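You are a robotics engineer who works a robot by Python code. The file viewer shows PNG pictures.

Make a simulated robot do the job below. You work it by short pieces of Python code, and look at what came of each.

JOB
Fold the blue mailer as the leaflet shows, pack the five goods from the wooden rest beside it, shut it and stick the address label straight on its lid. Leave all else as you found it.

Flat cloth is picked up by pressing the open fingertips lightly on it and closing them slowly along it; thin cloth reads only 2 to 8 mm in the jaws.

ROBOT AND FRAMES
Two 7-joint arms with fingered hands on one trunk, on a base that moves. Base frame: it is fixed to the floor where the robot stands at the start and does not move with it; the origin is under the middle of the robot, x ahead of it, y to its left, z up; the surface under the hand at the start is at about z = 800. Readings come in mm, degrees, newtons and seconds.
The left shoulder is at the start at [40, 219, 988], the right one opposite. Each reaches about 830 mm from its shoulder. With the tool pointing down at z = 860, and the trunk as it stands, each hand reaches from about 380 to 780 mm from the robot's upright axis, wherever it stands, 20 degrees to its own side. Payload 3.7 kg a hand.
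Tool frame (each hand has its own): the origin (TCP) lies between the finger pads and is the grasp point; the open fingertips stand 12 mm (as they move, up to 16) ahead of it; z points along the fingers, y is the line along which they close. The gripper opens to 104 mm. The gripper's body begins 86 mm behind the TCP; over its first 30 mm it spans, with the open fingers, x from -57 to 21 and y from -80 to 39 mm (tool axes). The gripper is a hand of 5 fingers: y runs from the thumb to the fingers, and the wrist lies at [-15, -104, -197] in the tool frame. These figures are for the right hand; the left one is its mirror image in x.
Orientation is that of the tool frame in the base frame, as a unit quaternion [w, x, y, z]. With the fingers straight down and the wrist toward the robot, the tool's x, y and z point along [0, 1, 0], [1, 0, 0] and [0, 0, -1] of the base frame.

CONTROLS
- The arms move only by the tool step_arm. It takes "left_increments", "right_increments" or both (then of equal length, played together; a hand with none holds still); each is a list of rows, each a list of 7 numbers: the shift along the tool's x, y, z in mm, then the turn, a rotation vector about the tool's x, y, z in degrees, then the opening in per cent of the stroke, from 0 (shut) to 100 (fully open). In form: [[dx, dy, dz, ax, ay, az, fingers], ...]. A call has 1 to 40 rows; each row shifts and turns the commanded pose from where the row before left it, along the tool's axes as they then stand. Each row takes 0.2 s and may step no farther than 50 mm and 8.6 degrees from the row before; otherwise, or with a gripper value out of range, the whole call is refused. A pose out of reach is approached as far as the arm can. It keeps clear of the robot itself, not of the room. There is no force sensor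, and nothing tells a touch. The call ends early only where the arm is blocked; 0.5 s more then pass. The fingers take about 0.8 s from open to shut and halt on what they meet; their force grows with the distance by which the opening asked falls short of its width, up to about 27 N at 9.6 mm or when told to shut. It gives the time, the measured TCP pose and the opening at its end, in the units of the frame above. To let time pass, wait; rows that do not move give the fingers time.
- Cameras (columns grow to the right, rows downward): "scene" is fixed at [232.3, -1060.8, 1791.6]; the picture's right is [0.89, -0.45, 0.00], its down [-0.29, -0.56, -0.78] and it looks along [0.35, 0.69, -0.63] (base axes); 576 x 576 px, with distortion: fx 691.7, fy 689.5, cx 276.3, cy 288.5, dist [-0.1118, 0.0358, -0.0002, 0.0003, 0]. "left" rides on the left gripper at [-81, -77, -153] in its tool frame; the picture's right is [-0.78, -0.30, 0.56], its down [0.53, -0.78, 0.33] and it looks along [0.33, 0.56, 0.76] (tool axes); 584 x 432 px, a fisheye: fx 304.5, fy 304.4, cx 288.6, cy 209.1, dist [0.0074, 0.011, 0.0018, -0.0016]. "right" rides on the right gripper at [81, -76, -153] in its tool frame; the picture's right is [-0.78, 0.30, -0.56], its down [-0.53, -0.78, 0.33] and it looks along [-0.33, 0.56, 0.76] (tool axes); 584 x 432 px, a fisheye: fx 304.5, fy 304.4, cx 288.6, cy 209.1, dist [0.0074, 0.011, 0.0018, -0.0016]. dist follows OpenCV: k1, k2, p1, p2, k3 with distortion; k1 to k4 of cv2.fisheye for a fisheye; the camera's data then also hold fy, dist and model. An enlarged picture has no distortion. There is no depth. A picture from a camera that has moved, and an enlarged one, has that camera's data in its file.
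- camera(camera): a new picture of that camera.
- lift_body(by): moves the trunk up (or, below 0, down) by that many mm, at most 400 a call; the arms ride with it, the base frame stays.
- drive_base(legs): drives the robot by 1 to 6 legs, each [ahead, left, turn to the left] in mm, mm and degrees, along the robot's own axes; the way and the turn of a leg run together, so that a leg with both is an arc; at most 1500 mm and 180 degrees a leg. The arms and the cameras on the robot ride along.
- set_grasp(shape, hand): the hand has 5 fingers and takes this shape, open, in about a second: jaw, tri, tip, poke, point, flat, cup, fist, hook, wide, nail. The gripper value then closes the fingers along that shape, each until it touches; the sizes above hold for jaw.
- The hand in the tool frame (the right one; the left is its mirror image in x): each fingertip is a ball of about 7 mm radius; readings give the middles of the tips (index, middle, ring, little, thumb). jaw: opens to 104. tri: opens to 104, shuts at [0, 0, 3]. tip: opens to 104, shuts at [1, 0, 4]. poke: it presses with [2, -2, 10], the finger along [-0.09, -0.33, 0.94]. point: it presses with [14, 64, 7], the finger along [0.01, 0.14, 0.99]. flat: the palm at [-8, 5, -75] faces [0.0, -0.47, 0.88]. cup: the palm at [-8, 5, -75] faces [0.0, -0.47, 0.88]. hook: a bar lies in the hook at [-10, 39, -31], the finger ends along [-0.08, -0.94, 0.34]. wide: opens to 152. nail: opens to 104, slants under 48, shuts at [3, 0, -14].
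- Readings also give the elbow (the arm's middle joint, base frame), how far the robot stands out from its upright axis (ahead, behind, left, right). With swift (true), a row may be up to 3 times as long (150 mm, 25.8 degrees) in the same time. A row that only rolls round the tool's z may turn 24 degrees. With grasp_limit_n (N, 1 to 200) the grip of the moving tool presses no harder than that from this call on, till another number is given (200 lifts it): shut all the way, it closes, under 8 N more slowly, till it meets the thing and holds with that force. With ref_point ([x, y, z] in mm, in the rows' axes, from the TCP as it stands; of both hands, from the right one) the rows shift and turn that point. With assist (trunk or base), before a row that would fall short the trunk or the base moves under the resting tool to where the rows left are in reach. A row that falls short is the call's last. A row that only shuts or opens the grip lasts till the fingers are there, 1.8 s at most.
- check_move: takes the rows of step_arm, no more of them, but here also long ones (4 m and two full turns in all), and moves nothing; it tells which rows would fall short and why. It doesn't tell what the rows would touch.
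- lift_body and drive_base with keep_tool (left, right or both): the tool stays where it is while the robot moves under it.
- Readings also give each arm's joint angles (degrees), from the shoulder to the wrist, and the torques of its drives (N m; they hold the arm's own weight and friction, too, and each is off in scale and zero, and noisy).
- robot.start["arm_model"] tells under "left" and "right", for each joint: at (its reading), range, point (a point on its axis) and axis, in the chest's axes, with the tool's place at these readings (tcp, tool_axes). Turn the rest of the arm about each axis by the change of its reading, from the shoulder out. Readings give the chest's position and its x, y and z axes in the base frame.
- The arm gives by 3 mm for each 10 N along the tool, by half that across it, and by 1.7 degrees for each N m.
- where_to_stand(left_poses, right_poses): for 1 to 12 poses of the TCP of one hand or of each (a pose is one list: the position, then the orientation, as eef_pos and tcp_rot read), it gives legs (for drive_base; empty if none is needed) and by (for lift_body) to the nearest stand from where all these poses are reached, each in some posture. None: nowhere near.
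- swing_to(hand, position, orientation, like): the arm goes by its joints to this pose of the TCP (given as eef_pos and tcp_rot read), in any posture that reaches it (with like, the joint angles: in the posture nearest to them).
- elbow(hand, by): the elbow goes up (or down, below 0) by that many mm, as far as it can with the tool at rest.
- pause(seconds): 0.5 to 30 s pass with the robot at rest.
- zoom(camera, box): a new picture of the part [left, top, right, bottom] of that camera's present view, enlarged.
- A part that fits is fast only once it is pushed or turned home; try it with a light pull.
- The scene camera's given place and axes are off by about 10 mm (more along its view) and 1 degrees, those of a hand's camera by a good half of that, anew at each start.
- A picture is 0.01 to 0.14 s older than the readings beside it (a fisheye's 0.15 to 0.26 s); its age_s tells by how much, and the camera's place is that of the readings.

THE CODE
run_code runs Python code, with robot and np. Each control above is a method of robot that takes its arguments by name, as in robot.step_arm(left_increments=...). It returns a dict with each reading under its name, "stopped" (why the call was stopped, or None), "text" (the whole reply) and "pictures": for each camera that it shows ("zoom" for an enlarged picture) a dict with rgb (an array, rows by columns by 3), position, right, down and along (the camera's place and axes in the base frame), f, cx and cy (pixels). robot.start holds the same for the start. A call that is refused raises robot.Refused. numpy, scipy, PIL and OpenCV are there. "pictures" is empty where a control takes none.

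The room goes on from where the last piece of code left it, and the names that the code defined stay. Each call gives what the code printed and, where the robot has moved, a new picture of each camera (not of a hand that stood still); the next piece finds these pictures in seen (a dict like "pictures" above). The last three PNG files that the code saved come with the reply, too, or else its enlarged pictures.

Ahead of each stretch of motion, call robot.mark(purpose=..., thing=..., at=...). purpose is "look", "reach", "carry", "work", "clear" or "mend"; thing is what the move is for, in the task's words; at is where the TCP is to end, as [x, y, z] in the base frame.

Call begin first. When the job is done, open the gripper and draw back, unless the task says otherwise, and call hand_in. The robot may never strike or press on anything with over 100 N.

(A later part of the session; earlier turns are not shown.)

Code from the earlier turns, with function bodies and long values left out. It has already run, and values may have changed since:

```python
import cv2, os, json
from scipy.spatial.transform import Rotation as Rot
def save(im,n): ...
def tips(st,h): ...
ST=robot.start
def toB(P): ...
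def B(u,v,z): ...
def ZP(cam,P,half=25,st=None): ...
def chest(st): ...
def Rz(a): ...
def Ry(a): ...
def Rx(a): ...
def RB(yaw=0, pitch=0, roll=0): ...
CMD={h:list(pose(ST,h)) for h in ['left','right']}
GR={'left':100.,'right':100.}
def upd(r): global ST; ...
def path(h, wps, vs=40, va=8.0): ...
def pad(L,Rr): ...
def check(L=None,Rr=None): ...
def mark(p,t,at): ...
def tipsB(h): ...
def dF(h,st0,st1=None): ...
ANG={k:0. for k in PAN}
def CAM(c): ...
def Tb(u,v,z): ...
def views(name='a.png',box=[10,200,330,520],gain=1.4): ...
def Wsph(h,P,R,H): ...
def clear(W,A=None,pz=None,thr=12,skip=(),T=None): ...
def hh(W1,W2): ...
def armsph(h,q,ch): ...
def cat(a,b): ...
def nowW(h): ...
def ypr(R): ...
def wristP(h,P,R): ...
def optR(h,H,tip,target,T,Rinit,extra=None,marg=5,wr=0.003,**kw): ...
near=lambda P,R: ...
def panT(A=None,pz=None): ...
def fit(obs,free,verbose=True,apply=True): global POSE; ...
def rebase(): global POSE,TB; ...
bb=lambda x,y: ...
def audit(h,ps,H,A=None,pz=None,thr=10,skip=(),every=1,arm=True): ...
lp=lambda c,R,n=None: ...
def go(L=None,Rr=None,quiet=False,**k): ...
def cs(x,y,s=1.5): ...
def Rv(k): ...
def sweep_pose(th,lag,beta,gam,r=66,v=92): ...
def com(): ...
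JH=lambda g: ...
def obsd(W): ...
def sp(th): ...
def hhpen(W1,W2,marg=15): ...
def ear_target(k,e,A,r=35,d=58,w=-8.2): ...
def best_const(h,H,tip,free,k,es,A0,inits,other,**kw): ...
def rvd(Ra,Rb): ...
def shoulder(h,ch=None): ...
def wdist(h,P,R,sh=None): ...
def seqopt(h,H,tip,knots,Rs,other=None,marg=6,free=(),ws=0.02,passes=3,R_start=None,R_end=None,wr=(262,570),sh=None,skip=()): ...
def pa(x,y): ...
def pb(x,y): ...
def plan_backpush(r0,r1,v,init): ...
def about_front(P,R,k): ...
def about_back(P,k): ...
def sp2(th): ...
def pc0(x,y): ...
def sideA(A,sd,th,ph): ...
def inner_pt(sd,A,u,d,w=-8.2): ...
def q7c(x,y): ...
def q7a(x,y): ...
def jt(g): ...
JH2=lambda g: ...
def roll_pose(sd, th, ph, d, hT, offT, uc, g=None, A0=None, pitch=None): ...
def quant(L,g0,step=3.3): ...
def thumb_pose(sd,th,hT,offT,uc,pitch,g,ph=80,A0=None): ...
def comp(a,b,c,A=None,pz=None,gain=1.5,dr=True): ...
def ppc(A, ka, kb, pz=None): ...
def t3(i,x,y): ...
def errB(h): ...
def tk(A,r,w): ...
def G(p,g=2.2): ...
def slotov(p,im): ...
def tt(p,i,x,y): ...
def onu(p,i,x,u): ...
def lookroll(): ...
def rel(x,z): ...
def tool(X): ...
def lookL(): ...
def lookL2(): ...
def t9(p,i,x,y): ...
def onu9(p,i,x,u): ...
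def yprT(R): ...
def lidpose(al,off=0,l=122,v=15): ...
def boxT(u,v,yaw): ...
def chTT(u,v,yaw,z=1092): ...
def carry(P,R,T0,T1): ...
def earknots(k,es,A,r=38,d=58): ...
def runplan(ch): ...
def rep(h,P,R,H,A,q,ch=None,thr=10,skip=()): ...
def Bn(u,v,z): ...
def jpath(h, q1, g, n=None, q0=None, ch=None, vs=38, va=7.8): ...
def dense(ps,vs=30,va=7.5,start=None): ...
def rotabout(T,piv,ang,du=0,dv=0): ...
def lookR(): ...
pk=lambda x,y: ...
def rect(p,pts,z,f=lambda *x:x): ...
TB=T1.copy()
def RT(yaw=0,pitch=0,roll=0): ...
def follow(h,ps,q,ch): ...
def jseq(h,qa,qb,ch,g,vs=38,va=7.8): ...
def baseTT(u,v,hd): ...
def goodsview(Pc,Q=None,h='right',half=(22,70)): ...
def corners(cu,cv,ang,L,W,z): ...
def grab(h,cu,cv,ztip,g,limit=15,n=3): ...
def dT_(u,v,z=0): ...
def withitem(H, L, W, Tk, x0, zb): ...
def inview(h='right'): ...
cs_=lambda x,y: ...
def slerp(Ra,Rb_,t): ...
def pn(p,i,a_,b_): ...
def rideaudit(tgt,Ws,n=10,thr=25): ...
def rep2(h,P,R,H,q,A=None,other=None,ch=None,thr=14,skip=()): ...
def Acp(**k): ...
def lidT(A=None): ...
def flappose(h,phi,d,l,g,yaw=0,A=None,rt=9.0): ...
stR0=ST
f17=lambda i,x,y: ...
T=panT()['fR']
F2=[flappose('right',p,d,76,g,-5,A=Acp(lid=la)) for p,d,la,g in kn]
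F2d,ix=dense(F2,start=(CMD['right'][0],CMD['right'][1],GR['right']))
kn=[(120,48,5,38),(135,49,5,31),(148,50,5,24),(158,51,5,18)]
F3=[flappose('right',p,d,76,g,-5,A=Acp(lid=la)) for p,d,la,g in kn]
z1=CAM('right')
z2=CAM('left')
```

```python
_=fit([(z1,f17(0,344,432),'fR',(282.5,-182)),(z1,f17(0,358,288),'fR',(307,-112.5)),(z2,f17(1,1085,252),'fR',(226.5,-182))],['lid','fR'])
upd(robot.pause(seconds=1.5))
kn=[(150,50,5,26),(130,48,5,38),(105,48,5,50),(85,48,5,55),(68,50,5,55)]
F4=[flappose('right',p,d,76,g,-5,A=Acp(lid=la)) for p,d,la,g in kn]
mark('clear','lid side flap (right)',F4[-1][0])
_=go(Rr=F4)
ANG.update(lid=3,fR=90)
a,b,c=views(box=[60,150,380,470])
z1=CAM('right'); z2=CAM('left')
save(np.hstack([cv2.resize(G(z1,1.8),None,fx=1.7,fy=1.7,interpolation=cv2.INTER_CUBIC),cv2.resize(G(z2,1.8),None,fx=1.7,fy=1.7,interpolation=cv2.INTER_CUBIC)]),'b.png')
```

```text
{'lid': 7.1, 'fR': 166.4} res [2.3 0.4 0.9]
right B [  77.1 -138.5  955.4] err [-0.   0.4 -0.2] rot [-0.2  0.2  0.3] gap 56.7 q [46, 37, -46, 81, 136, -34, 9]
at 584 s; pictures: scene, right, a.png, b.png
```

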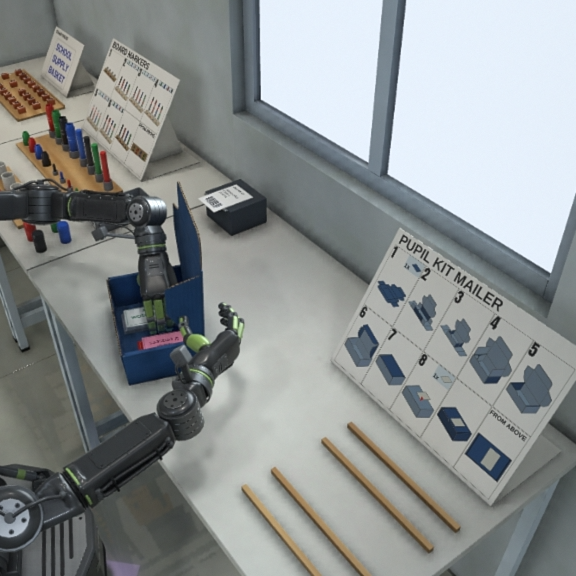

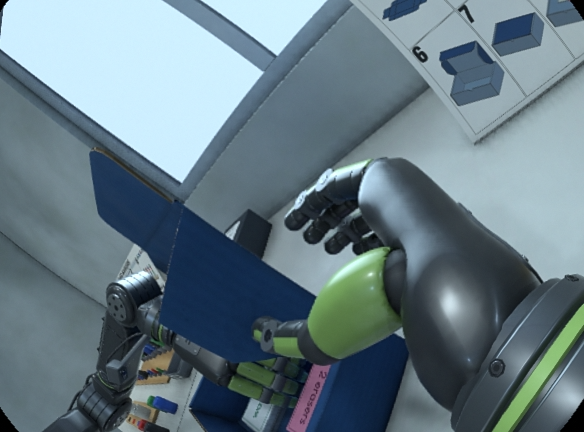

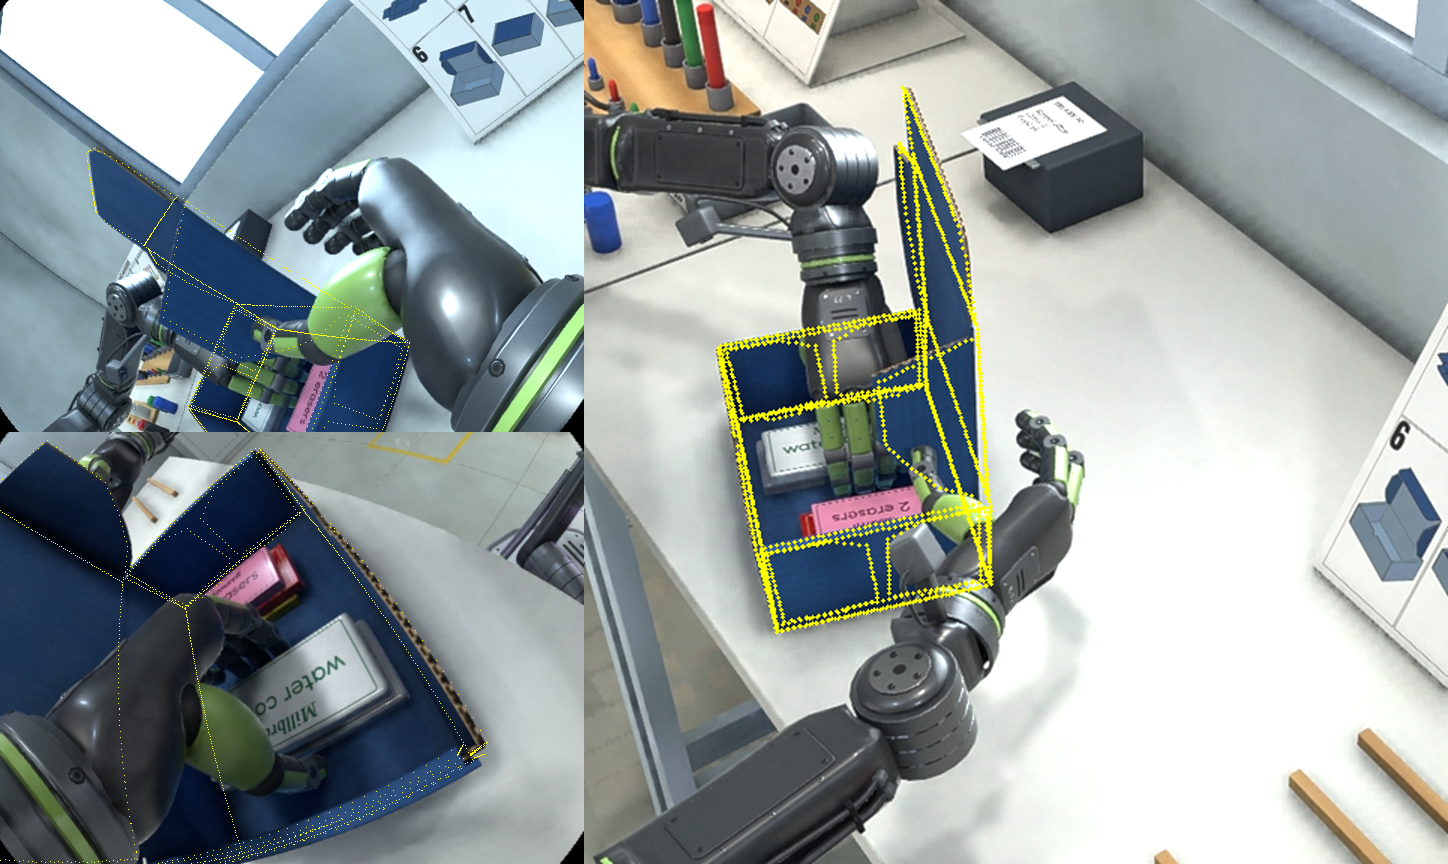

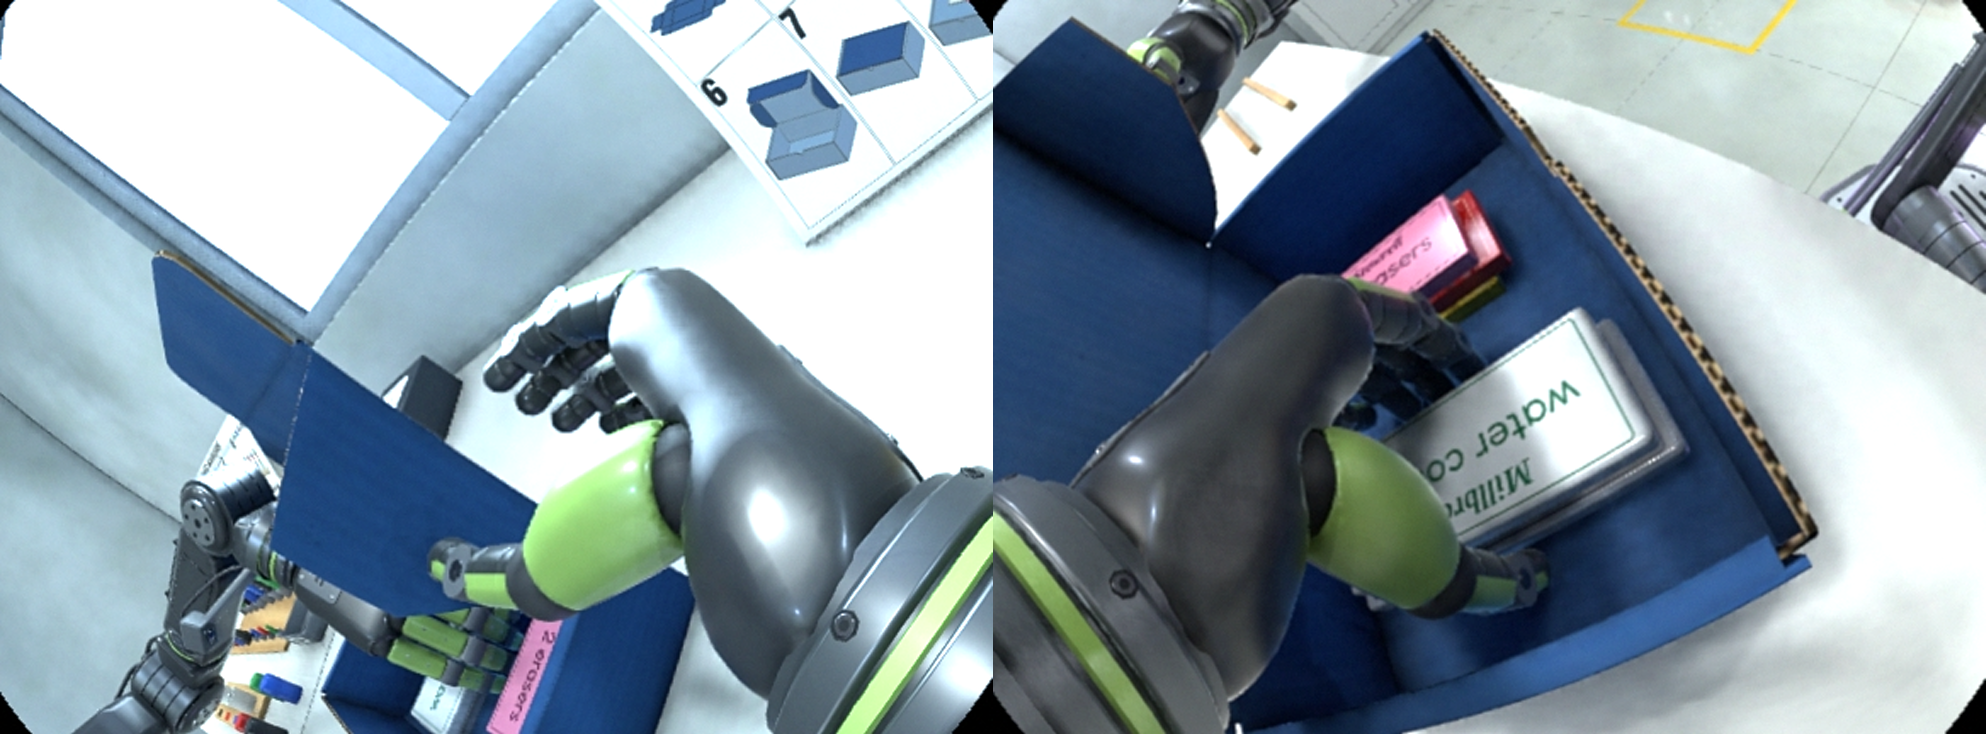

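```python
_=fit([(z1,f17(0,272,555),'fR',(282.5,-182)),(z1,f17(0,311,347),'fR',(307,-112.5)),(z2,f17(1,1072,17),'fR',(282.5,-182)),(z1,f17(0,400,617),'fR',(226.5,-182))],['lid','fR'])
ch=chest(ST); qR=np.array(ST['right_joint angles']); qL=np.array(ST['left_joint angles'])
# left flap poses
print('left'); q=qL
knL=[(-22,55,3,55),(0,55,3,55),(30,50,10,55),(60,48,12,55),(88,48,8,55),(105,48,6,46),(135,49,6,31),(158,51,6,18)]
FL=[flappose('left',p,d,72,g,-5,A=Acp(lid=la)) for p,d,la,g in knL]
for (P,R,g),k in zip(FL,knL): print(k,toB(P).round(),end=' '); q=rep2('left',P,R,JH2(g),q,A=Acp(lid=k[2],fL=max(0,k[0])),thr=8)
print('right holder')
for (u,v,yaw,pitch,roll) in [(-12,-54,90,0,0),(-25,-54,90,0,0),(-25,-54,80,0,0),(-30,-12,0,0,0),(-30,-5,0,10,0)]:
    P=B(u,v,813); R=RB(yaw,pitch,roll); q=rep2('right',P,R,JH2(66),np.array([104,27,-118,101,79,-32,30]),thr=22,skip=('floor','table'))
    W=cat(Wsph('right',P,R,JH2(66)),armsph('right',q,ch))
    for la in (10,15,20,25): print('   lid',la,clear(W,Acp(lid=la),thr=5,skip=('floor','table')))
```

```text
{'lid': 4.5, 'fR': 97.0} res [3.3 1.2 0.6 4.1]
left
(-22, 55, 3, 55) [152. 159. 951.] [90, -95, -89] ik 0 [47, 39, -28, 56, 133, -57, 5] 559 [] 
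(0, 55, 3, 55) [132. 167. 951.] [90, -95, -89] ik 0 [42, 42, -26, 62, 134, -55, 7] 543 [('fL', 'thumb1', 0.5)] 
(30, 50, 10, 55) [ 97. 160. 953.] [-90, 85, -84] ik 0 [33, 44, -21, 73, 137, -52, 1] 514 [('fL', 'thumbT', -1.4), ('caps', 'forearm', 2.4)] 
(60, 48, 12, 55) [ 74. 144. 951.] [-90, 85, -82] ik 0 [28, 44, -19, 81, 137, -48, 0] 491 [('fL', 'thumbT', -2.9), ('caps', 'forearm', -4.8)] 
(88, 48, 8, 55) [ 69. 122. 951.] [-90, 85, -86] ik 0 [28, 46, -22, 85, 135, -42, 6] 476 [('fL', 'thumbT', -3.4), ('caps', 'forearm', -0.2)] 
(105, 48, 6, 46) [ 66. 108. 951.] [-90, 85, -88] ik 0 [28, 46, -25, 88, 134, -39, 10] 467 [('lid', 'indexT', 5.0), ('fL', 'thumbT', -3.3), ('caps', 'forearm', 2.5)] 
(135, 49, 6, 31) [ 65.  85. 951.] [-90, 85, -88] ik 0 [29, 45, -27, 90, 132, -36, 11] 461 [('lid', 'indexT', -2.7), ('fL', 'thumbT', -1.7), ('caps', 'forearm', -0.1)] 
(158, 51, 6, 18) [ 72.  70. 951.] [-90, 85, -88] ik 0 [31, 43, -29, 89, 130, -35, 12] 464 [('lid', 'indexT', -2.3), ('fL', 'thumb2', -1.4), ('caps', 'forearm', -2.0)] 
right holder
[90, 0, 0] ik 0 [83, 23, -95, 82, 110, -53, -45] 488 [('eFR', 'thumb0', 13.8), ('eBR', 'thumb1', 20.7), ('fR', 'palm', -13.3), ('oR', 'thumb0', 16.6), ('sR', 'thumb0', 11.1), ('iR', 'thumb0', 10.6)] 
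   lid 10 [('fR', 'palm', -15.1)]
   lid 15 [('fR', 'palm', -15.4)]
   lid 20 [('fR', 'wrist', -15.9)]
   lid 25 [('fR', 'wrist', -17.1)]
[90, 0, 0] ik 0 [84, 25, -96, 85, 110, -51, -43] 476 [('eFR', 'thumb0', 13.8), ('fR', 'palm', -3.6), ('oR', 'thumb0', 16.6), ('sR', 'thumb0', 11.1), ('iR', 'thumb0', 10.6)] 
   lid 10 [('fR', 'palm', -11.9)]
   lid 15 [('fR', 'palm', -15.9)]
   lid 20 [('fR', 'palm', -15.7)]
   lid 25 [('fR', 'wrist', -15.6)]
[80, 0, 0] ik 0 [87, 26, -102, 91, 104, -43, -28] 458 [('eFR', 'thumb0', 14.6), ('fR', 'palm', 3.1), ('oR', 'thumb0', 17.4), ('sR', 'thumb0', 11.8), ('iR', 'thumb0', 11.4)] 
   lid 10 [('fR', 'palm', -5.2)]
   lid 15 [('fR', 'palm', -11.4)]
   lid 20 [('fR', 'palm', -18.1)]
   lid 25 [('fR', 'palm', -19.4)]
[0, 0, 0] ik 0 [97, 6, -114, 102, 53, -71, 105] 414 [('front', 'thumb1', -1.0)] 
   lid 10 [('front', 'thumb1', -1.0)]
   lid 15 [('front', 'thumb1', -1.0)]
   lid 20 [('front', 'thumb1', -1.0)]
   lid 25 [('front', 'thumb1', -1.0)]
[0, 10, 0] ik 0 [91, 6, -111, 107, 38, -82, 110] 398 [('front', 'thumb0', -10.5)] 
   lid 10 [('front', 'thumb0', -10.5)]
   lid 15 [('front', 'thumb0', -10.5)]
   lid 20 [('front', 'thumb0', -10.5)]
   lid 25 [('front', 'thumb0', -10.5)]
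at 584 s; pictures: none, as the robot has not moved
```

```python
ANG['fR']=95; ANG['lid']=4
def flappose(h,phi,d,l,g,yaw=0,A=None,rt=9.0,tilt=0):
    sg=-1 if h=='right' else 1; T=lidT(A); a=np.radians(phi)
    X=np.array([158+l, sg*(112.5+d*np.cos(a)+rt*np.sin(a)), d*np.sin(a)-rt*np.cos(a)])
    z=np.array([0,-sg,0.]); y=np.array([0,0,-1.]); R=np.c_[np.cross(y,z),y,z]; R=Rx(sg*yaw)@Rz(-sg*tilt)@R
    Rw_=T[:3,:3]@R; th=np.array([0,-(0.52*g+8),2.5])
    return T[:3,:3]@X+T[:3,3]-Rw_@th,Rw_,g
knL=[(-22,52,4,55),(0,52,4,55),(25,50,13,55),(50,48,18,55),(72,47,16,55),(90,47,12,55),(105,48,9,46),(135,49,8,31),(158,51,8,18)]
q=qL
FL=[flappose('left',p,d,62,g,-5,A=Acp(lid=la),tilt=22) for p,d,la,g in knL]
print(FL[0][1][:,2]@TB[:3,:3])
WLs=[]
for (P,R,g),k in zip(FL,knL):
    print(k,toB(P).round(),end=' '); q=rep2('left',P,R,JH2(g),q,A=Acp(lid=k[2],fL=max(0,k[0])),thr=12); WLs.append(cat(Wsph('left',P,R,JH2(g)),armsph('left',q,ch)))
print('right holder')
for (u,v,yaw,pitch,roll) in [(-15,-54,45,0,0),(-15,-54,30,0,0),(-15,-54,60,0,0),(-15,-54,45,10,0),(-15,-54,20,0,0)]:
    P=B(u,v,843); R=RB(yaw,pitch,roll); q=rep2('right',P,R,JH2(12),np.array([104,27,-118,101,79,-32,30]),thr=22,skip=('floor','table'))
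    W=cat(Wsph('right',P,R,JH2(12)),armsph('right',q,ch))
    print('   ',[(la,clear(W,Acp(lid=la),thr=3,skip=('floor','table'))) for la in (10,15,20,25,30,35)], min(hh(W,x) for x in WLs))
```

```text
[-0.1 -0.9 -0.4]
(-22, 52, 4, 55) [149. 156. 943.] [-5, 0, -68] ik 0 [53, 45, -38, 65, 117, -53, 12] 537 [] 
(0, 52, 4, 55) [130. 164. 943.] [-5, 0, -68] ik 0 [50, 49, -37, 70, 118, -52, 13] 522 [('fL', 'thumb1', -0.4)] 
(25, 50, 13, 55) [ 98. 161. 946.] [-26, 22, -66] ik 0 [39, 53, -30, 82, 121, -44, 7] 486 [('fL', 'thumbT', -0.9)] 
(50, 48, 18, 55) [ 75. 149. 942.] [-35, 32, -63] ik 0 [32, 55, -26, 90, 123, -39, 2] 461 [('fL', 'thumbT', -2.2)] 
(72, 47, 16, 55) [ 67. 135. 940.] [-31, 29, -64] ik 0 [32, 56, -29, 93, 120, -36, 7] 449 [('fL', 'thumbT', -2.9)] 
(90, 47, 12, 55) [ 66. 121. 941.] [-24, 20, -66] ik 0 [35, 56, -33, 94, 117, -35, 15] 445 [('fL', 'thumbT', -3.1)] 
(105, 48, 9, 46) [ 63. 108. 941.] [-17, 13, -67] ik 0 [38, 57, -37, 96, 114, -35, 22] 439 [('lid', 'indexT', 4.8), ('fL', 'thumbT', -3.0)] 
(135, 49, 8, 31) [ 64.  84. 941.] [-15, 11, -67] ik 0 [41, 55, -40, 97, 108, -33, 28] 434 [('lid', 'indexT', -2.8), ('fL', 'thumb2', -1.6)] 
(158, 51, 8, 18) [ 70.  69. 942.] [-15, 11, -67] ik 0 [43, 53, -42, 96, 105, -32, 31] 437 [('lid', 'indexT', -2.5), ('fL', 'thumb2', -1.5)] 
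right holder
[45, 0, 0] ik 0 [103, 24, -116, 103, 71, -36, 44] 411 [('fR', 'palm', 3.8)] 
    [(10, [('fR', 'palm', -1.1)]), (15, [('fR', 'palm', -5.1)]), (20, [('fR', 'palm', -9.9)]), (25, [('fR', 'palm', -15.6)]), (30, [('fR', 'palm', -18.7)]), (35, [('fR', 'palm', -17.4)])] (94.4, 'index1', 'thumbT')
[30, 0, 0] ik 0 [101, 22, -113, 106, 59, -48, 66] 399 [('fR', 'palm', 4.9)] 
    [(10, [('fR', 'palm', 1.0)]), (15, [('fR', 'palm', -1.8)]), (20, [('fR', 'palm', -5.4)]), (25, [('fR', 'palm', -8.8)]), (30, [('fR', 'palm', -12.0)]), (35, [('fR', 'palm', -10.7)])] (95.1, 'index1', 'thumbT')
[60, 0, 0] ik 0 [100, 25, -114, 98, 90, -33, 10] 430 [('fR', 'palm', 0.7)] 
    [(10, [('fR', 'palm', -5.5)]), (15, [('fR', 'palm', -12.3)]), (20, [('fR', 'palm', -18.1)]), (25, [('fR', 'palm', -19.4)]), (30, [('fR', 'palm', -19.7)]), (35, [('fR', 'palm', -18.8)])] (95.4, 'middle1', 'thumbT')
[45, 10, 0] ik 0 [93, 31, -108, 109, 50, -37, 52] 386 [('fR', 'palm', 3.7)] 
    [(10, [('fR', 'palm', -2.8)]), (15, [('fR', 'palm', -6.9)]), (20, [('fR', 'palm', -11.7)]), (25, [('fR', 'palm', -16.7)]), (30, [('fR', 'palm', -17.8)]), (35, [('fR', 'palm', -16.9)])] (107.3, 'index1', 'thumbT')
[20, 0, 0] ik 0 [100, 20, -112, 107, 55, -56, 79] 395 [('fR', 'palm', 4.0), ('iR', 'littleT', 21.1)] 
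    [(10, [('fR', 'palm', -0.1)]), (15, [('fR', 'palm', -1.8)]), (20, [('fR', 'palm', -3.4)]), (25, [('fR', 'palm', -5.7)]), (30, [('fR', 'palm', -7.4)]), (35, [('fR', 'palm', -6.5)])] (96.8, 'palm', 'thumbT')
at 584 s; pictures: none, as the robot has not moved
```

```python
res=[]
As=[Acp(lid=k[2],fL=max(0,k[0])) for k in knL]+[Acp(lid=24,fL=40)]
Ts=[panT(A) for A in As]
for (u,v,z) in [(-22,-46,843),(-30,35,836),(-40,35,836),(-20,35,836)]:
  for yaw in (0,20,40,60):
    for pitch in (-10,0,10):
      for roll in (-20,-10,0,10):
        P=B(u,v,z); R=RB(yaw,pitch,roll); W=Wsph('right',P,R,JH2(12))
        cl=[x for T in Ts for x in clear(W,thr=40,skip=('floor','table'),T=T)]
        m=min(cl,key=lambda x:x[2]); hd=min(hh(W,x) for x in WLs[3:])
        res.append((min(m[2],hd[0]-10),(u,v,z,yaw,pitch,roll),m,hd))
res.sort(key=lambda x:-x[0])
for x in res[:10]: print(x)
print([x for x in res if x[1][1]<0][:5])
```

```text
(27.2, (-22, -46, 843, 20, -10, -10), ('fR', 'palm', 27.2), (74.1, 'palm', 'thumbT'))
(26.0, (-20, 35, 836, 0, -10, 10), ('front', 'thumb0', 30.9), (36.0, 'palm', 'thumbT'))
(25.2, (-22, -46, 843, 0, -10, -20), ('fR', 'little1', 25.2), (67.7, 'palm', 'thumbT'))
(25.2, (-20, 35, 836, 20, 0, 10), ('front', 'thumb0', 25.2), (40.0, 'palm', 'thumbT'))
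(25.0, (-22, -46, 843, 20, -10, -20), ('front', 'thumb0', 25.0), (67.8, 'palm', 'thumbT'))
(25.0, (-30, 35, 836, 20, -10, 10), ('front', 'thumb0', 25.4), (35.0, 'palm', 'thumbT'))
(24.8, (-20, 35, 836, 40, 10, 10), ('front', 'thumb0', 24.8), (48.2, 'index1', 'thumbT'))
(24.299999999999997, (-20, 35, 836, 40, 0, 0), ('front', 'thumb0', 27.2), (34.3, 'middle1', 'thumbT'))
(23.8, (-22, -46, 843, 40, -10, -10), ('fR', 'palm', 23.8), (76.4, 'palm', 'thumbT'))
(23.8, (-22, -46, 843, 60, -10, -20), ('front', 'thumb0', 23.8), (79.0, 'palm', 'thumbT'))
[(27.2, (-22, -46, 843, 20, -10, -10), ('fR', 'palm', 27.2), (74.1, 'palm', 'thumbT')), (25.2, (-22, -46, 843, 0, -10, -20), ('fR', 'little1', 25.2), (67.7, 'palm', 'thumbT')), (25.0, (-22, -46, 843, 20, -10, -20), ('front', 'thumb0', 25.0), (67.8, 'palm', 'thumbT')), (23.8, (-22, -46, 843, 40, -10, -10), ('fR', 'palm', 23.8), (76.4, 'palm', 'thumbT')), (23.8, (-22, -46, 843, 60, -10, -20), ('front', 'thumb0', 23.8), (79.0, 'palm', 'thumbT'))]
at 584 s; pictures: none, as the robot has not moved
```

```python
Rh=RB(25,-10,-8); PhR=B(-15,-50,846)
Rc_=CMD['right'][1]; Rl=CMD['left'][1]; P0l,R0l,_g=FL[0]
print(np.degrees(Rot.from_matrix(Rc_.T@Rh).magnitude()),np.degrees(Rot.from_matrix(Rl.T@R0l).magnitude()))
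Rs=quant(path('right',[(B(45,-160,955),slerp(Rc_,Rh,.12),55),(B(-40,-150,945),slerp(Rc_,Rh,.45),35),(B(-55,-85,925),slerp(Rc_,Rh,.8),15),(B(-30,-55,895),Rh,6),(PhR,Rh,6)],vs=45,va=8.4),55)
Ls=quant(path('left',[(B(-3,44,820),Rl,66,1),(B(-5,46,862),Rl,66,1),(B(-14,56,905),Rl,66,1),(B(-22,105,925),slerp(Rl,R0l,.15),62),(B(-12,185,935),slerp(Rl,R0l,.45),55),(B(50,228,942),slerp(Rl,R0l,.8),55),(B(140,215,943),R0l,55),(P0l,R0l,55)],vs=45,va=8.4),66)
print(len(Rs),len(Ls))
audit('right',Rs,JH2,thr=15); audit('left',Ls,JH2,thr=15,skip=('floor','table'))
Lp_,Rp_=pad(Ls,Rs)
print([hh(Wsph('left',l[0],l[1],JH2(l[2])),Wsph('right',r[0],r[1],JH2(r[2])))[0] for l,r in zip(Lp_,Rp_)])
check(L=Ls,Rr=Rs)
```

```text
101.17208071402918 105.08677070440845
16 19
0 ik 0 [48, 42, -49, 85, 133, -34, 12] []
1 ik 0 [50, 47, -52, 89, 130, -35, 15] []
2 ik 0 [55, 51, -57, 95, 122, -35, 21] []
3 ik 0 [60, 54, -62, 101, 113, -36, 28] []
4 ik 0 [65, 56, -65, 107, 103, -38, 36] []
5 ik 0 [69, 57, -68, 112, 94, -43, 43] []
6 ik 0 [73, 54, -70, 114, 87, -49, 49] []
7 ik 0 [76, 50, -72, 115, 81, -55, 53] []
8 ik 0 [80, 45, -74, 115, 76, -61, 55] []
9 ik 0 [83, 40, -77, 115, 73, -67, 58] []
10 ik 0 [86, 35, -80, 114, 70, -72, 59] [('fR', 'ring1', 14.9)]
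11 ik 0 [88, 29, -83, 111, 68, -76, 58] [('fR', 'palm', 0.8)]
12 ik 0 [90, 23, -86, 107, 66, -80, 57] [('fR', 'palm', 1.8)]
13 ik 0 [91, 18, -89, 102, 65, -83, 55] []
14 ik 0 [89, 17, -90, 100, 62, -80, 55] []
15 ik 0 [86, 16, -92, 98, 60, -78, 55] []
0 ik 0 [58, 36, -55, 87, 92, -78, -47] [('fL', 'wrist6', 13.7)]
1 ik 0 [62, 37, -54, 89, 94, -82, -44] []
2 ik 0 [66, 39, -52, 92, 98, -86, -40] []
3 ik 0 [64, 43, -49, 93, 102, -85, -37] []
4 ik 0 [61, 48, -46, 93, 106, -84, -34] []
5 ik 0 [59, 51, -43, 91, 110, -82, -33] []
6 ik 0 [56, 54, -41, 89, 114, -81, -31] []
7 ik 0 [54, 57, -39, 87, 118, -79, -29] []
8 ik 0 [51, 60, -38, 86, 122, -77, -27] []
9 ik 0 [50, 60, -37, 82, 124, -76, -24] []
10 ik 0 [49, 60, -36, 80, 125, -74, -21] []
11 ik 0 [48, 60, -36, 77, 127, -72, -18] []
12 ik 0 [47, 60, -36, 75, 129, -69, -14] []
13 ik 0 [46, 61, -35, 73, 130, -66, -10] []
14 ik 0 [49, 57, -37, 69, 129, -64, -5] []
15 ik 0 [52, 54, -38, 64, 127, -61, 0] []
16 ik 0 [54, 50, -40, 59, 126, -58, 5] []
17 ik 0 [55, 49, -41, 62, 124, -55, 8] []
18 ik 0 [55, 47, -43, 65, 122, -51, 11] []
[152.6, 148.0, 143.3, 167.0, 191.4, 206.2, 215.7, 225.2, 237.4, 238.0, 237.5, 235.9, 230.8, 224.9, 229.7, 225.3, 227.8, 203.1, 179.8]
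every row is in reach
left fingertips at the last pose, as now bent (base frame): [[699.0, 113.0, 946.0], [700.0, 118.0, 931.0], [703.0, 128.0, 918.0], [707.0, 144.0, 908.0], [619.0, 136.0, 942.0]]
right fingertips at the last pose, as now bent (base frame): [[496.0, -33.0, 834.0], [500.0, -50.0, 836.0], [505.0, -65.0, 841.0], [514.0, -76.0, 855.0], [428.0, -57.0, 848.0]]
at 584 s; pictures: scene
```

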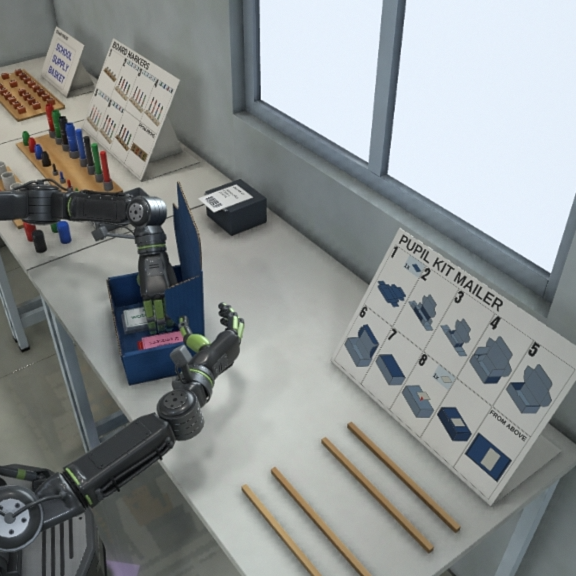

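```python
Rs=quant(path('right',[(B(45,-160,955),slerp(Rc_,Rh,.12),55),(B(-45,-148,945),slerp(Rc_,Rh,.45),35),(B(-72,-85,925),slerp(Rc_,Rh,.8),15),(B(-45,-47,903),Rh,6),(B(-24,-47,872),Rh,6),(PhR,Rh,6)],vs=45,va=8.4),55)
mins=[min([(x[2],x[0],x[1]) for x in clear(Wsph('right',P,R,JH2(g)),thr=60,skip=('floor','table'))]+[(60,'','')]) for P,R,g in Rs]; print(mins)
assert min(mins)[0]>10
mark('reach','lid side flap (left)',P0l)
_=go(L=Ls,Rr=Rs)
print(tipsB('right').round(1).tolist(), tipsB('left').round(1).tolist())
stR0=ST
a,b,c=views(box=[60,150,380,470])
```

```text
[(18.4, 'lid', 'indexT'), (26.3, 'lid', 'indexT'), (24.5, 'fR', 'indexT'), (22.9, 'fR', 'indexT'), (23.8, 'fR', 'indexT'), (38.7, 'fR', 'index3'), (36.2, 'fR', 'index2'), (33.1, 'oR', 'ringT'), (29.7, 'oR', 'ringT'), (28.7, 'iR', 'ringT'), (30.3, 'iR', 'ringT'), (16.5, 'fR', 'palm'), (16.0, 'fR', 'palm'), (25.5, 'front', 'thumbT'), (27.3, 'fR', 'palm'), (23.0, 'fR', 'palm')]
left B [148.1 156.4 942.4] err [-1.1 -0.  -0.4] rot [-0.   0.1 -0. ] gap 57.0 q [55, 47, -42, 66, 120, -52, 12]
right B [-16.5 -47.2 846.8] err [-1.5  2.8  0.8] rot [-0.   0.2  0.3] gap 6.8 q [90, 16, -96, 98, 62, -75, 57]
[[-11.0, -39.0, 840.5], [-2.7, -52.9, 842.1], [6.3, -67.6, 848.1], [15.7, -76.3, 861.4], [-27.6, -52.6, 846.0]] [[183.2, 147.3, 947.2], [184.3, 153.2, 931.3], [185.0, 163.0, 917.2], [188.7, 180.4, 907.2], [111.7, 156.6, 940.7]]
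at 589 s; pictures: scene, right, left, a.png
```

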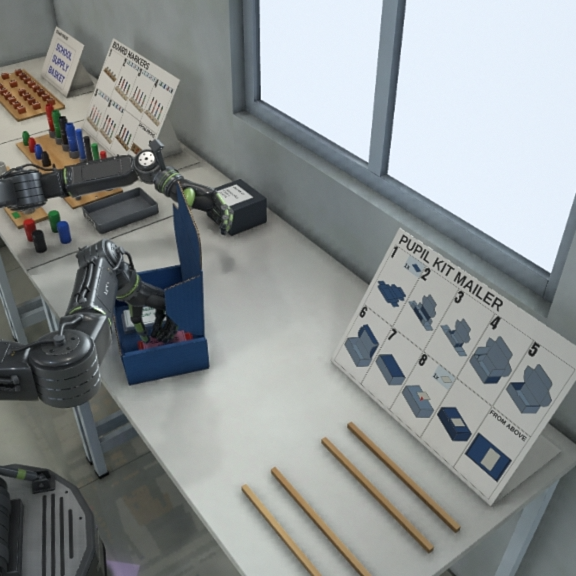

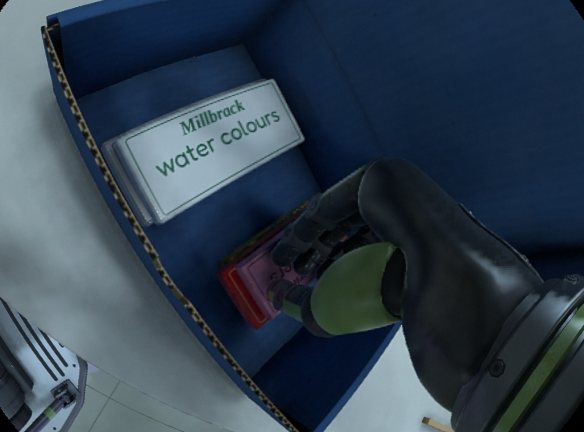

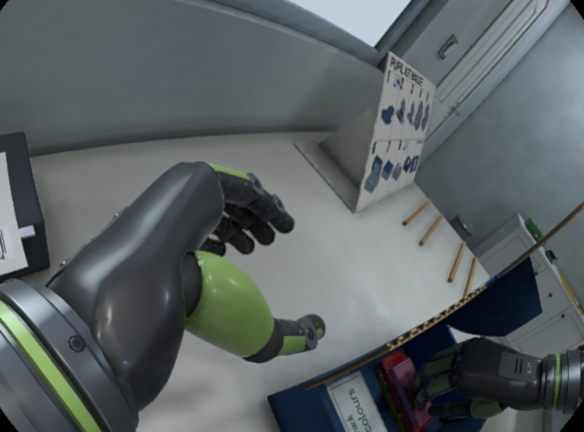

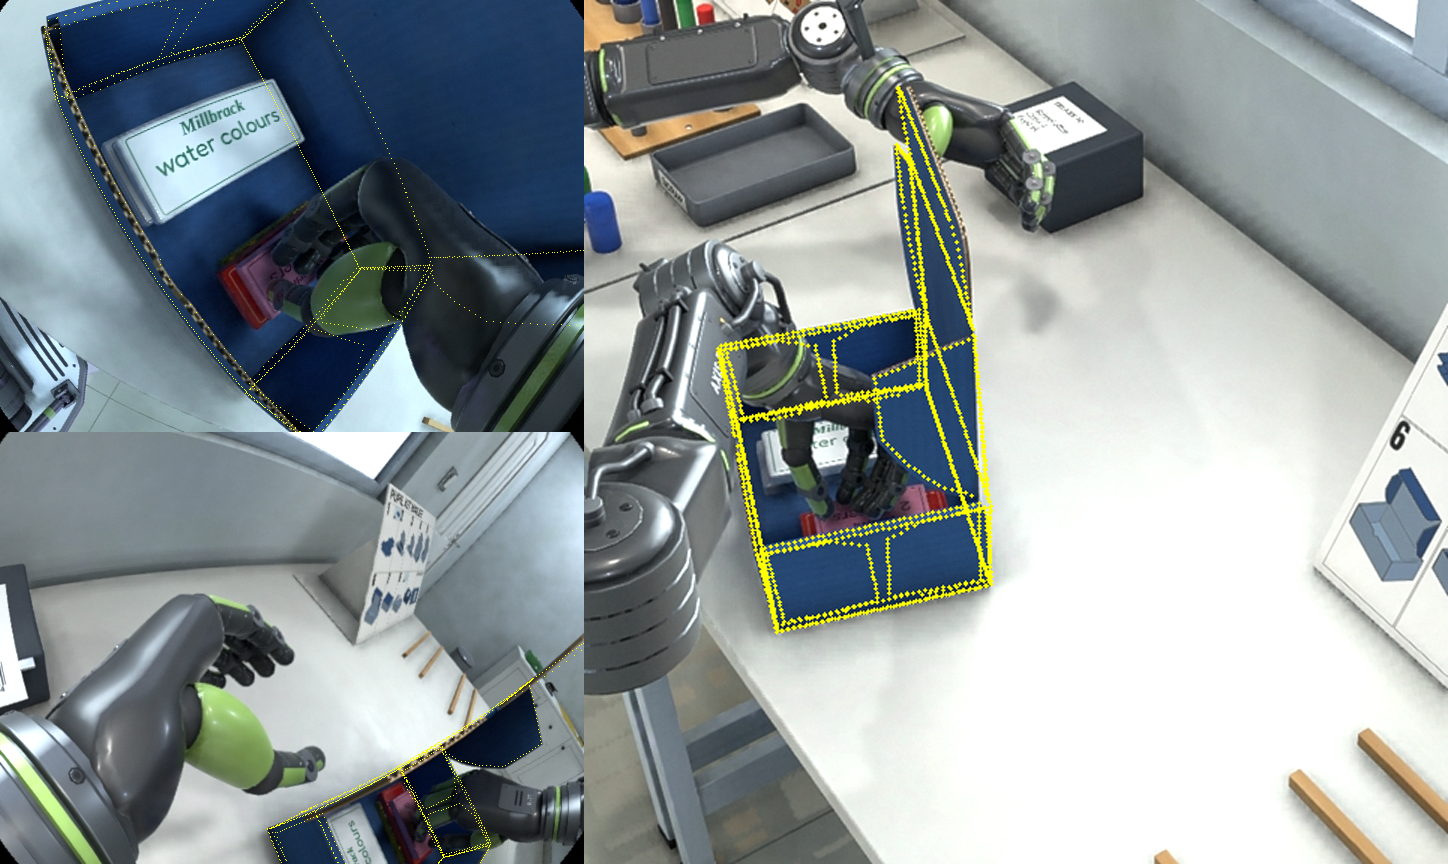

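```python
labL=ZP('left',Tb(280,290,862),60)
Rh2=RB(25,-6,-6)
mark('work','mailer (hold it down)',B(-14,-53,842))
_=go(Rr=path('right',[(B(-14,-55,844),Rh2,6,1),(B(-14,-55,834),Rh2,6,1)]))
print(dF('right',stR0), tipsB('right').round(1).tolist())
stL0=ST
F1,ix=dense(FL[1:4],vs=22,start=(CMD['left'][0],CMD['left'][1],GR['left']))
mark('work','lid side flap (left)',F1[-1][0])
_=go(L=F1)
print(dF('left',stL0), np.round(ST['left_fingertips'],1).tolist())
ANG.update(lid=18,fL=50)
a,b,c=views(box=[60,150,380,470])
```

```text
right B [-12.2 -46.2 844.8] err [ 1.8  8.8 10.8] rot [ 0.8 -0.8  0.3] gap 6.2 q [88, 19, -96, 102, 57, -71, 59]
[ -2.8  -7.2 -14. ] [[-8.5, -37.9, 840.5], [1.3, -51.9, 840.9], [8.7, -67.3, 845.5], [17.4, -77.3, 859.3], [-23.2, -51.6, 842.9]]
left B [ 76.3 152.  943. ] err [1.2 2.6 0.9] rot [-0.1 -0.2 -0.1] gap 55.7 q [35, 57, -32, 90, 128, -36, 0]
[-7.8  5.2 -0.4] [[-6.7, 35.7, 3.8], [10.3, 36.3, 4.2], [27.0, 36.2, 0.4], [42.9, 38.3, -12.3], [0.7, -34.0, 2.9]]
at 592 s; pictures: scene, right, left, a.png
```

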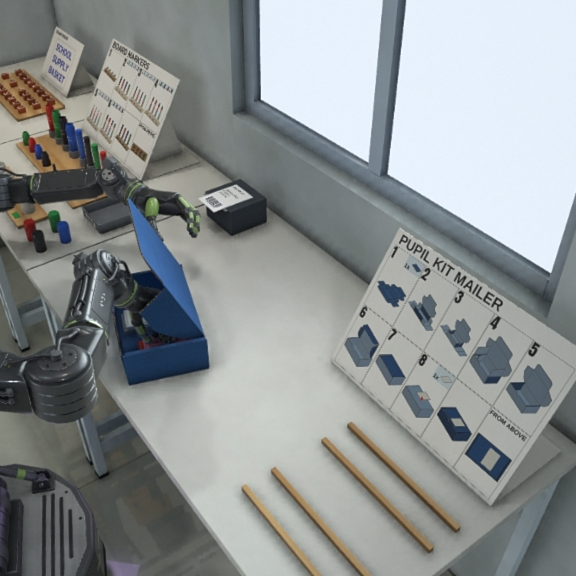

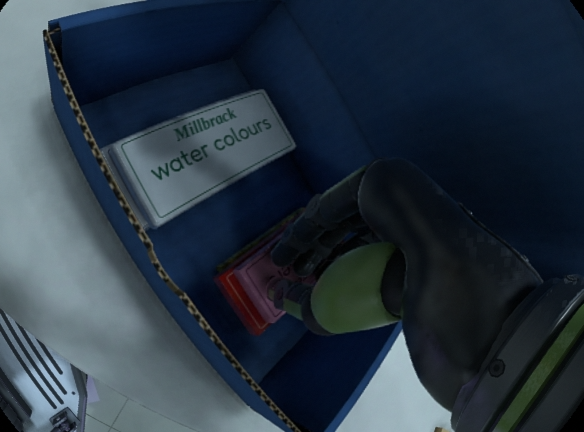

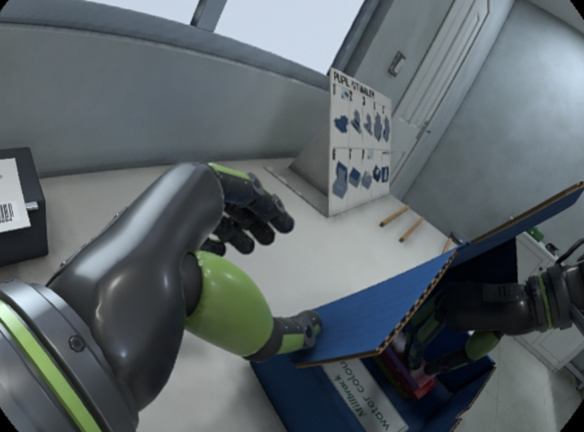

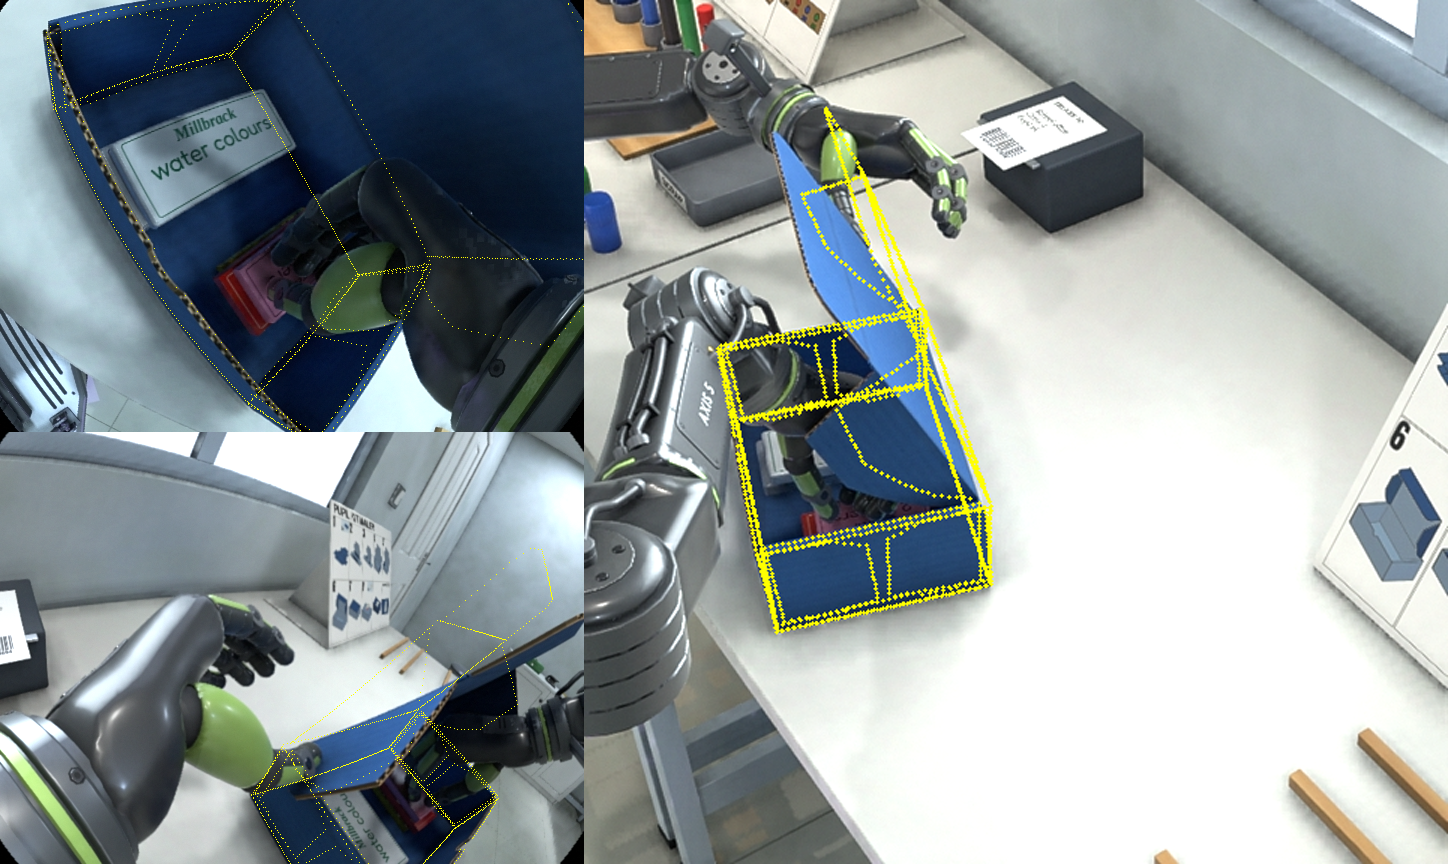

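```python
_=fit([(b,(378,355),'fL',(282.5,182)),(b,(455,252),'fL',(307,112.5)),(b,(297,366),'fL',(226.5,182)),(c,cs_(807,433),'fR',(282.5,-182))],['lid','fL'])
T=panT()['fL']; print('thumb in flap frame',(tips(ST,'left')[4]-T[:3,3])@T[:3,:3])
print(clear(nowW('right'),thr=25)); print(clear(nowW('left'),thr=25))
print(dF('right',stR0))
a,b,c=views(box=[60,150,380,470])
```

```text
{'lid': 31.0, 'fL': 29.5} res [0.8 2.2 0.6 6.6]
thumb in flap frame [224.1 153.5  -9. ]
[('lid', 'palm', 13.4), ('fR', 'palm', 11.3)]
[('fL', 'thumbT', 0.7)]
[ -0.1  -7.3 -14.7]
at 592 s; pictures: a.png
```

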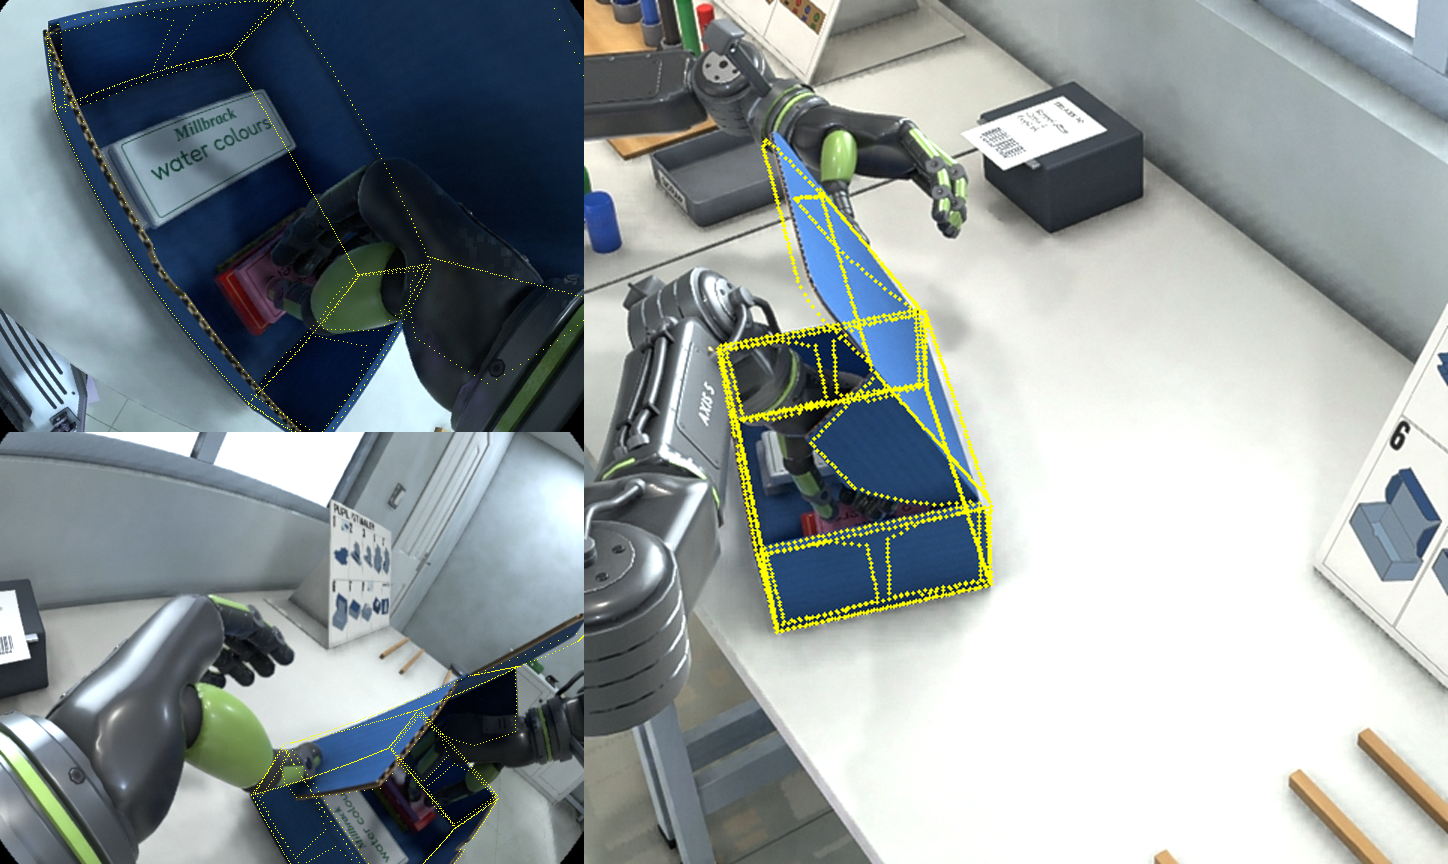

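```python
kn=[(45,42,28,55),(60,43,24,55),(75,44,21,55),(90,45,19,52),(105,46,17,45)]
F2=[flappose('left',p,d,67,g,-5,A=Acp(lid=la),tilt=22) for p,d,la,g in kn]
audit('left',F2,JH2,A=[Acp(lid=la,fL=p) for p,d,la,g in kn],thr=10)
print([ppc(Acp(lid=la,fL=p),'fL','sL') for p,d,la,g in kn])
F2d,ix=dense(F2,start=(CMD['left'][0],CMD['left'][1],GR['left']))
mark('work','lid side flap (left)',F2[-1][0])
_=go(L=F2d)
print(dF('left',stL0), np.round(ST['left_fingertips'],1).tolist())
ANG.update(lid=17,fL=105,tuck=0)
a,b,c=views(box=[60,150,380,470])
```

```text
0 ik 0 [28, 54, -24, 92, 130, -35, -13] [('fL', 'thumbT', -2.0)]
1 ik 0 [30, 56, -28, 93, 128, -33, -7] [('fL', 'thumbT', -2.6)]
2 ik 0 [32, 57, -31, 95, 126, -32, -1] [('fL', 'thumbT', -3.0)]
3 ik 0 [34, 58, -34, 97, 124, -30, 3] [('fL', 'thumbT', -3.1)]
4 ik 0 [36, 59, -38, 98, 121, -28, 9] [('lid', 'indexT', 5.7), ('fL', 'thumbT', -3.0)]
[-1.7, -1.8, -0.3, 2.9, 4.6]
left B [ 56.3 112.4 944. ] err [1.7 3.6 1.6] rot [-0.1 -0.5 -0.3] gap 41.1 q [36, 59, -38, 98, 124, -28, 6]
[-7.4  3.7 -2.4] [[-5.6, 30.5, 4.2], [10.9, 29.7, 3.0], [26.9, 30.6, 0.2], [43.0, 32.8, -12.1], [0.1, -24.8, 2.1]]
at 594 s; pictures: scene, left, a.png
```

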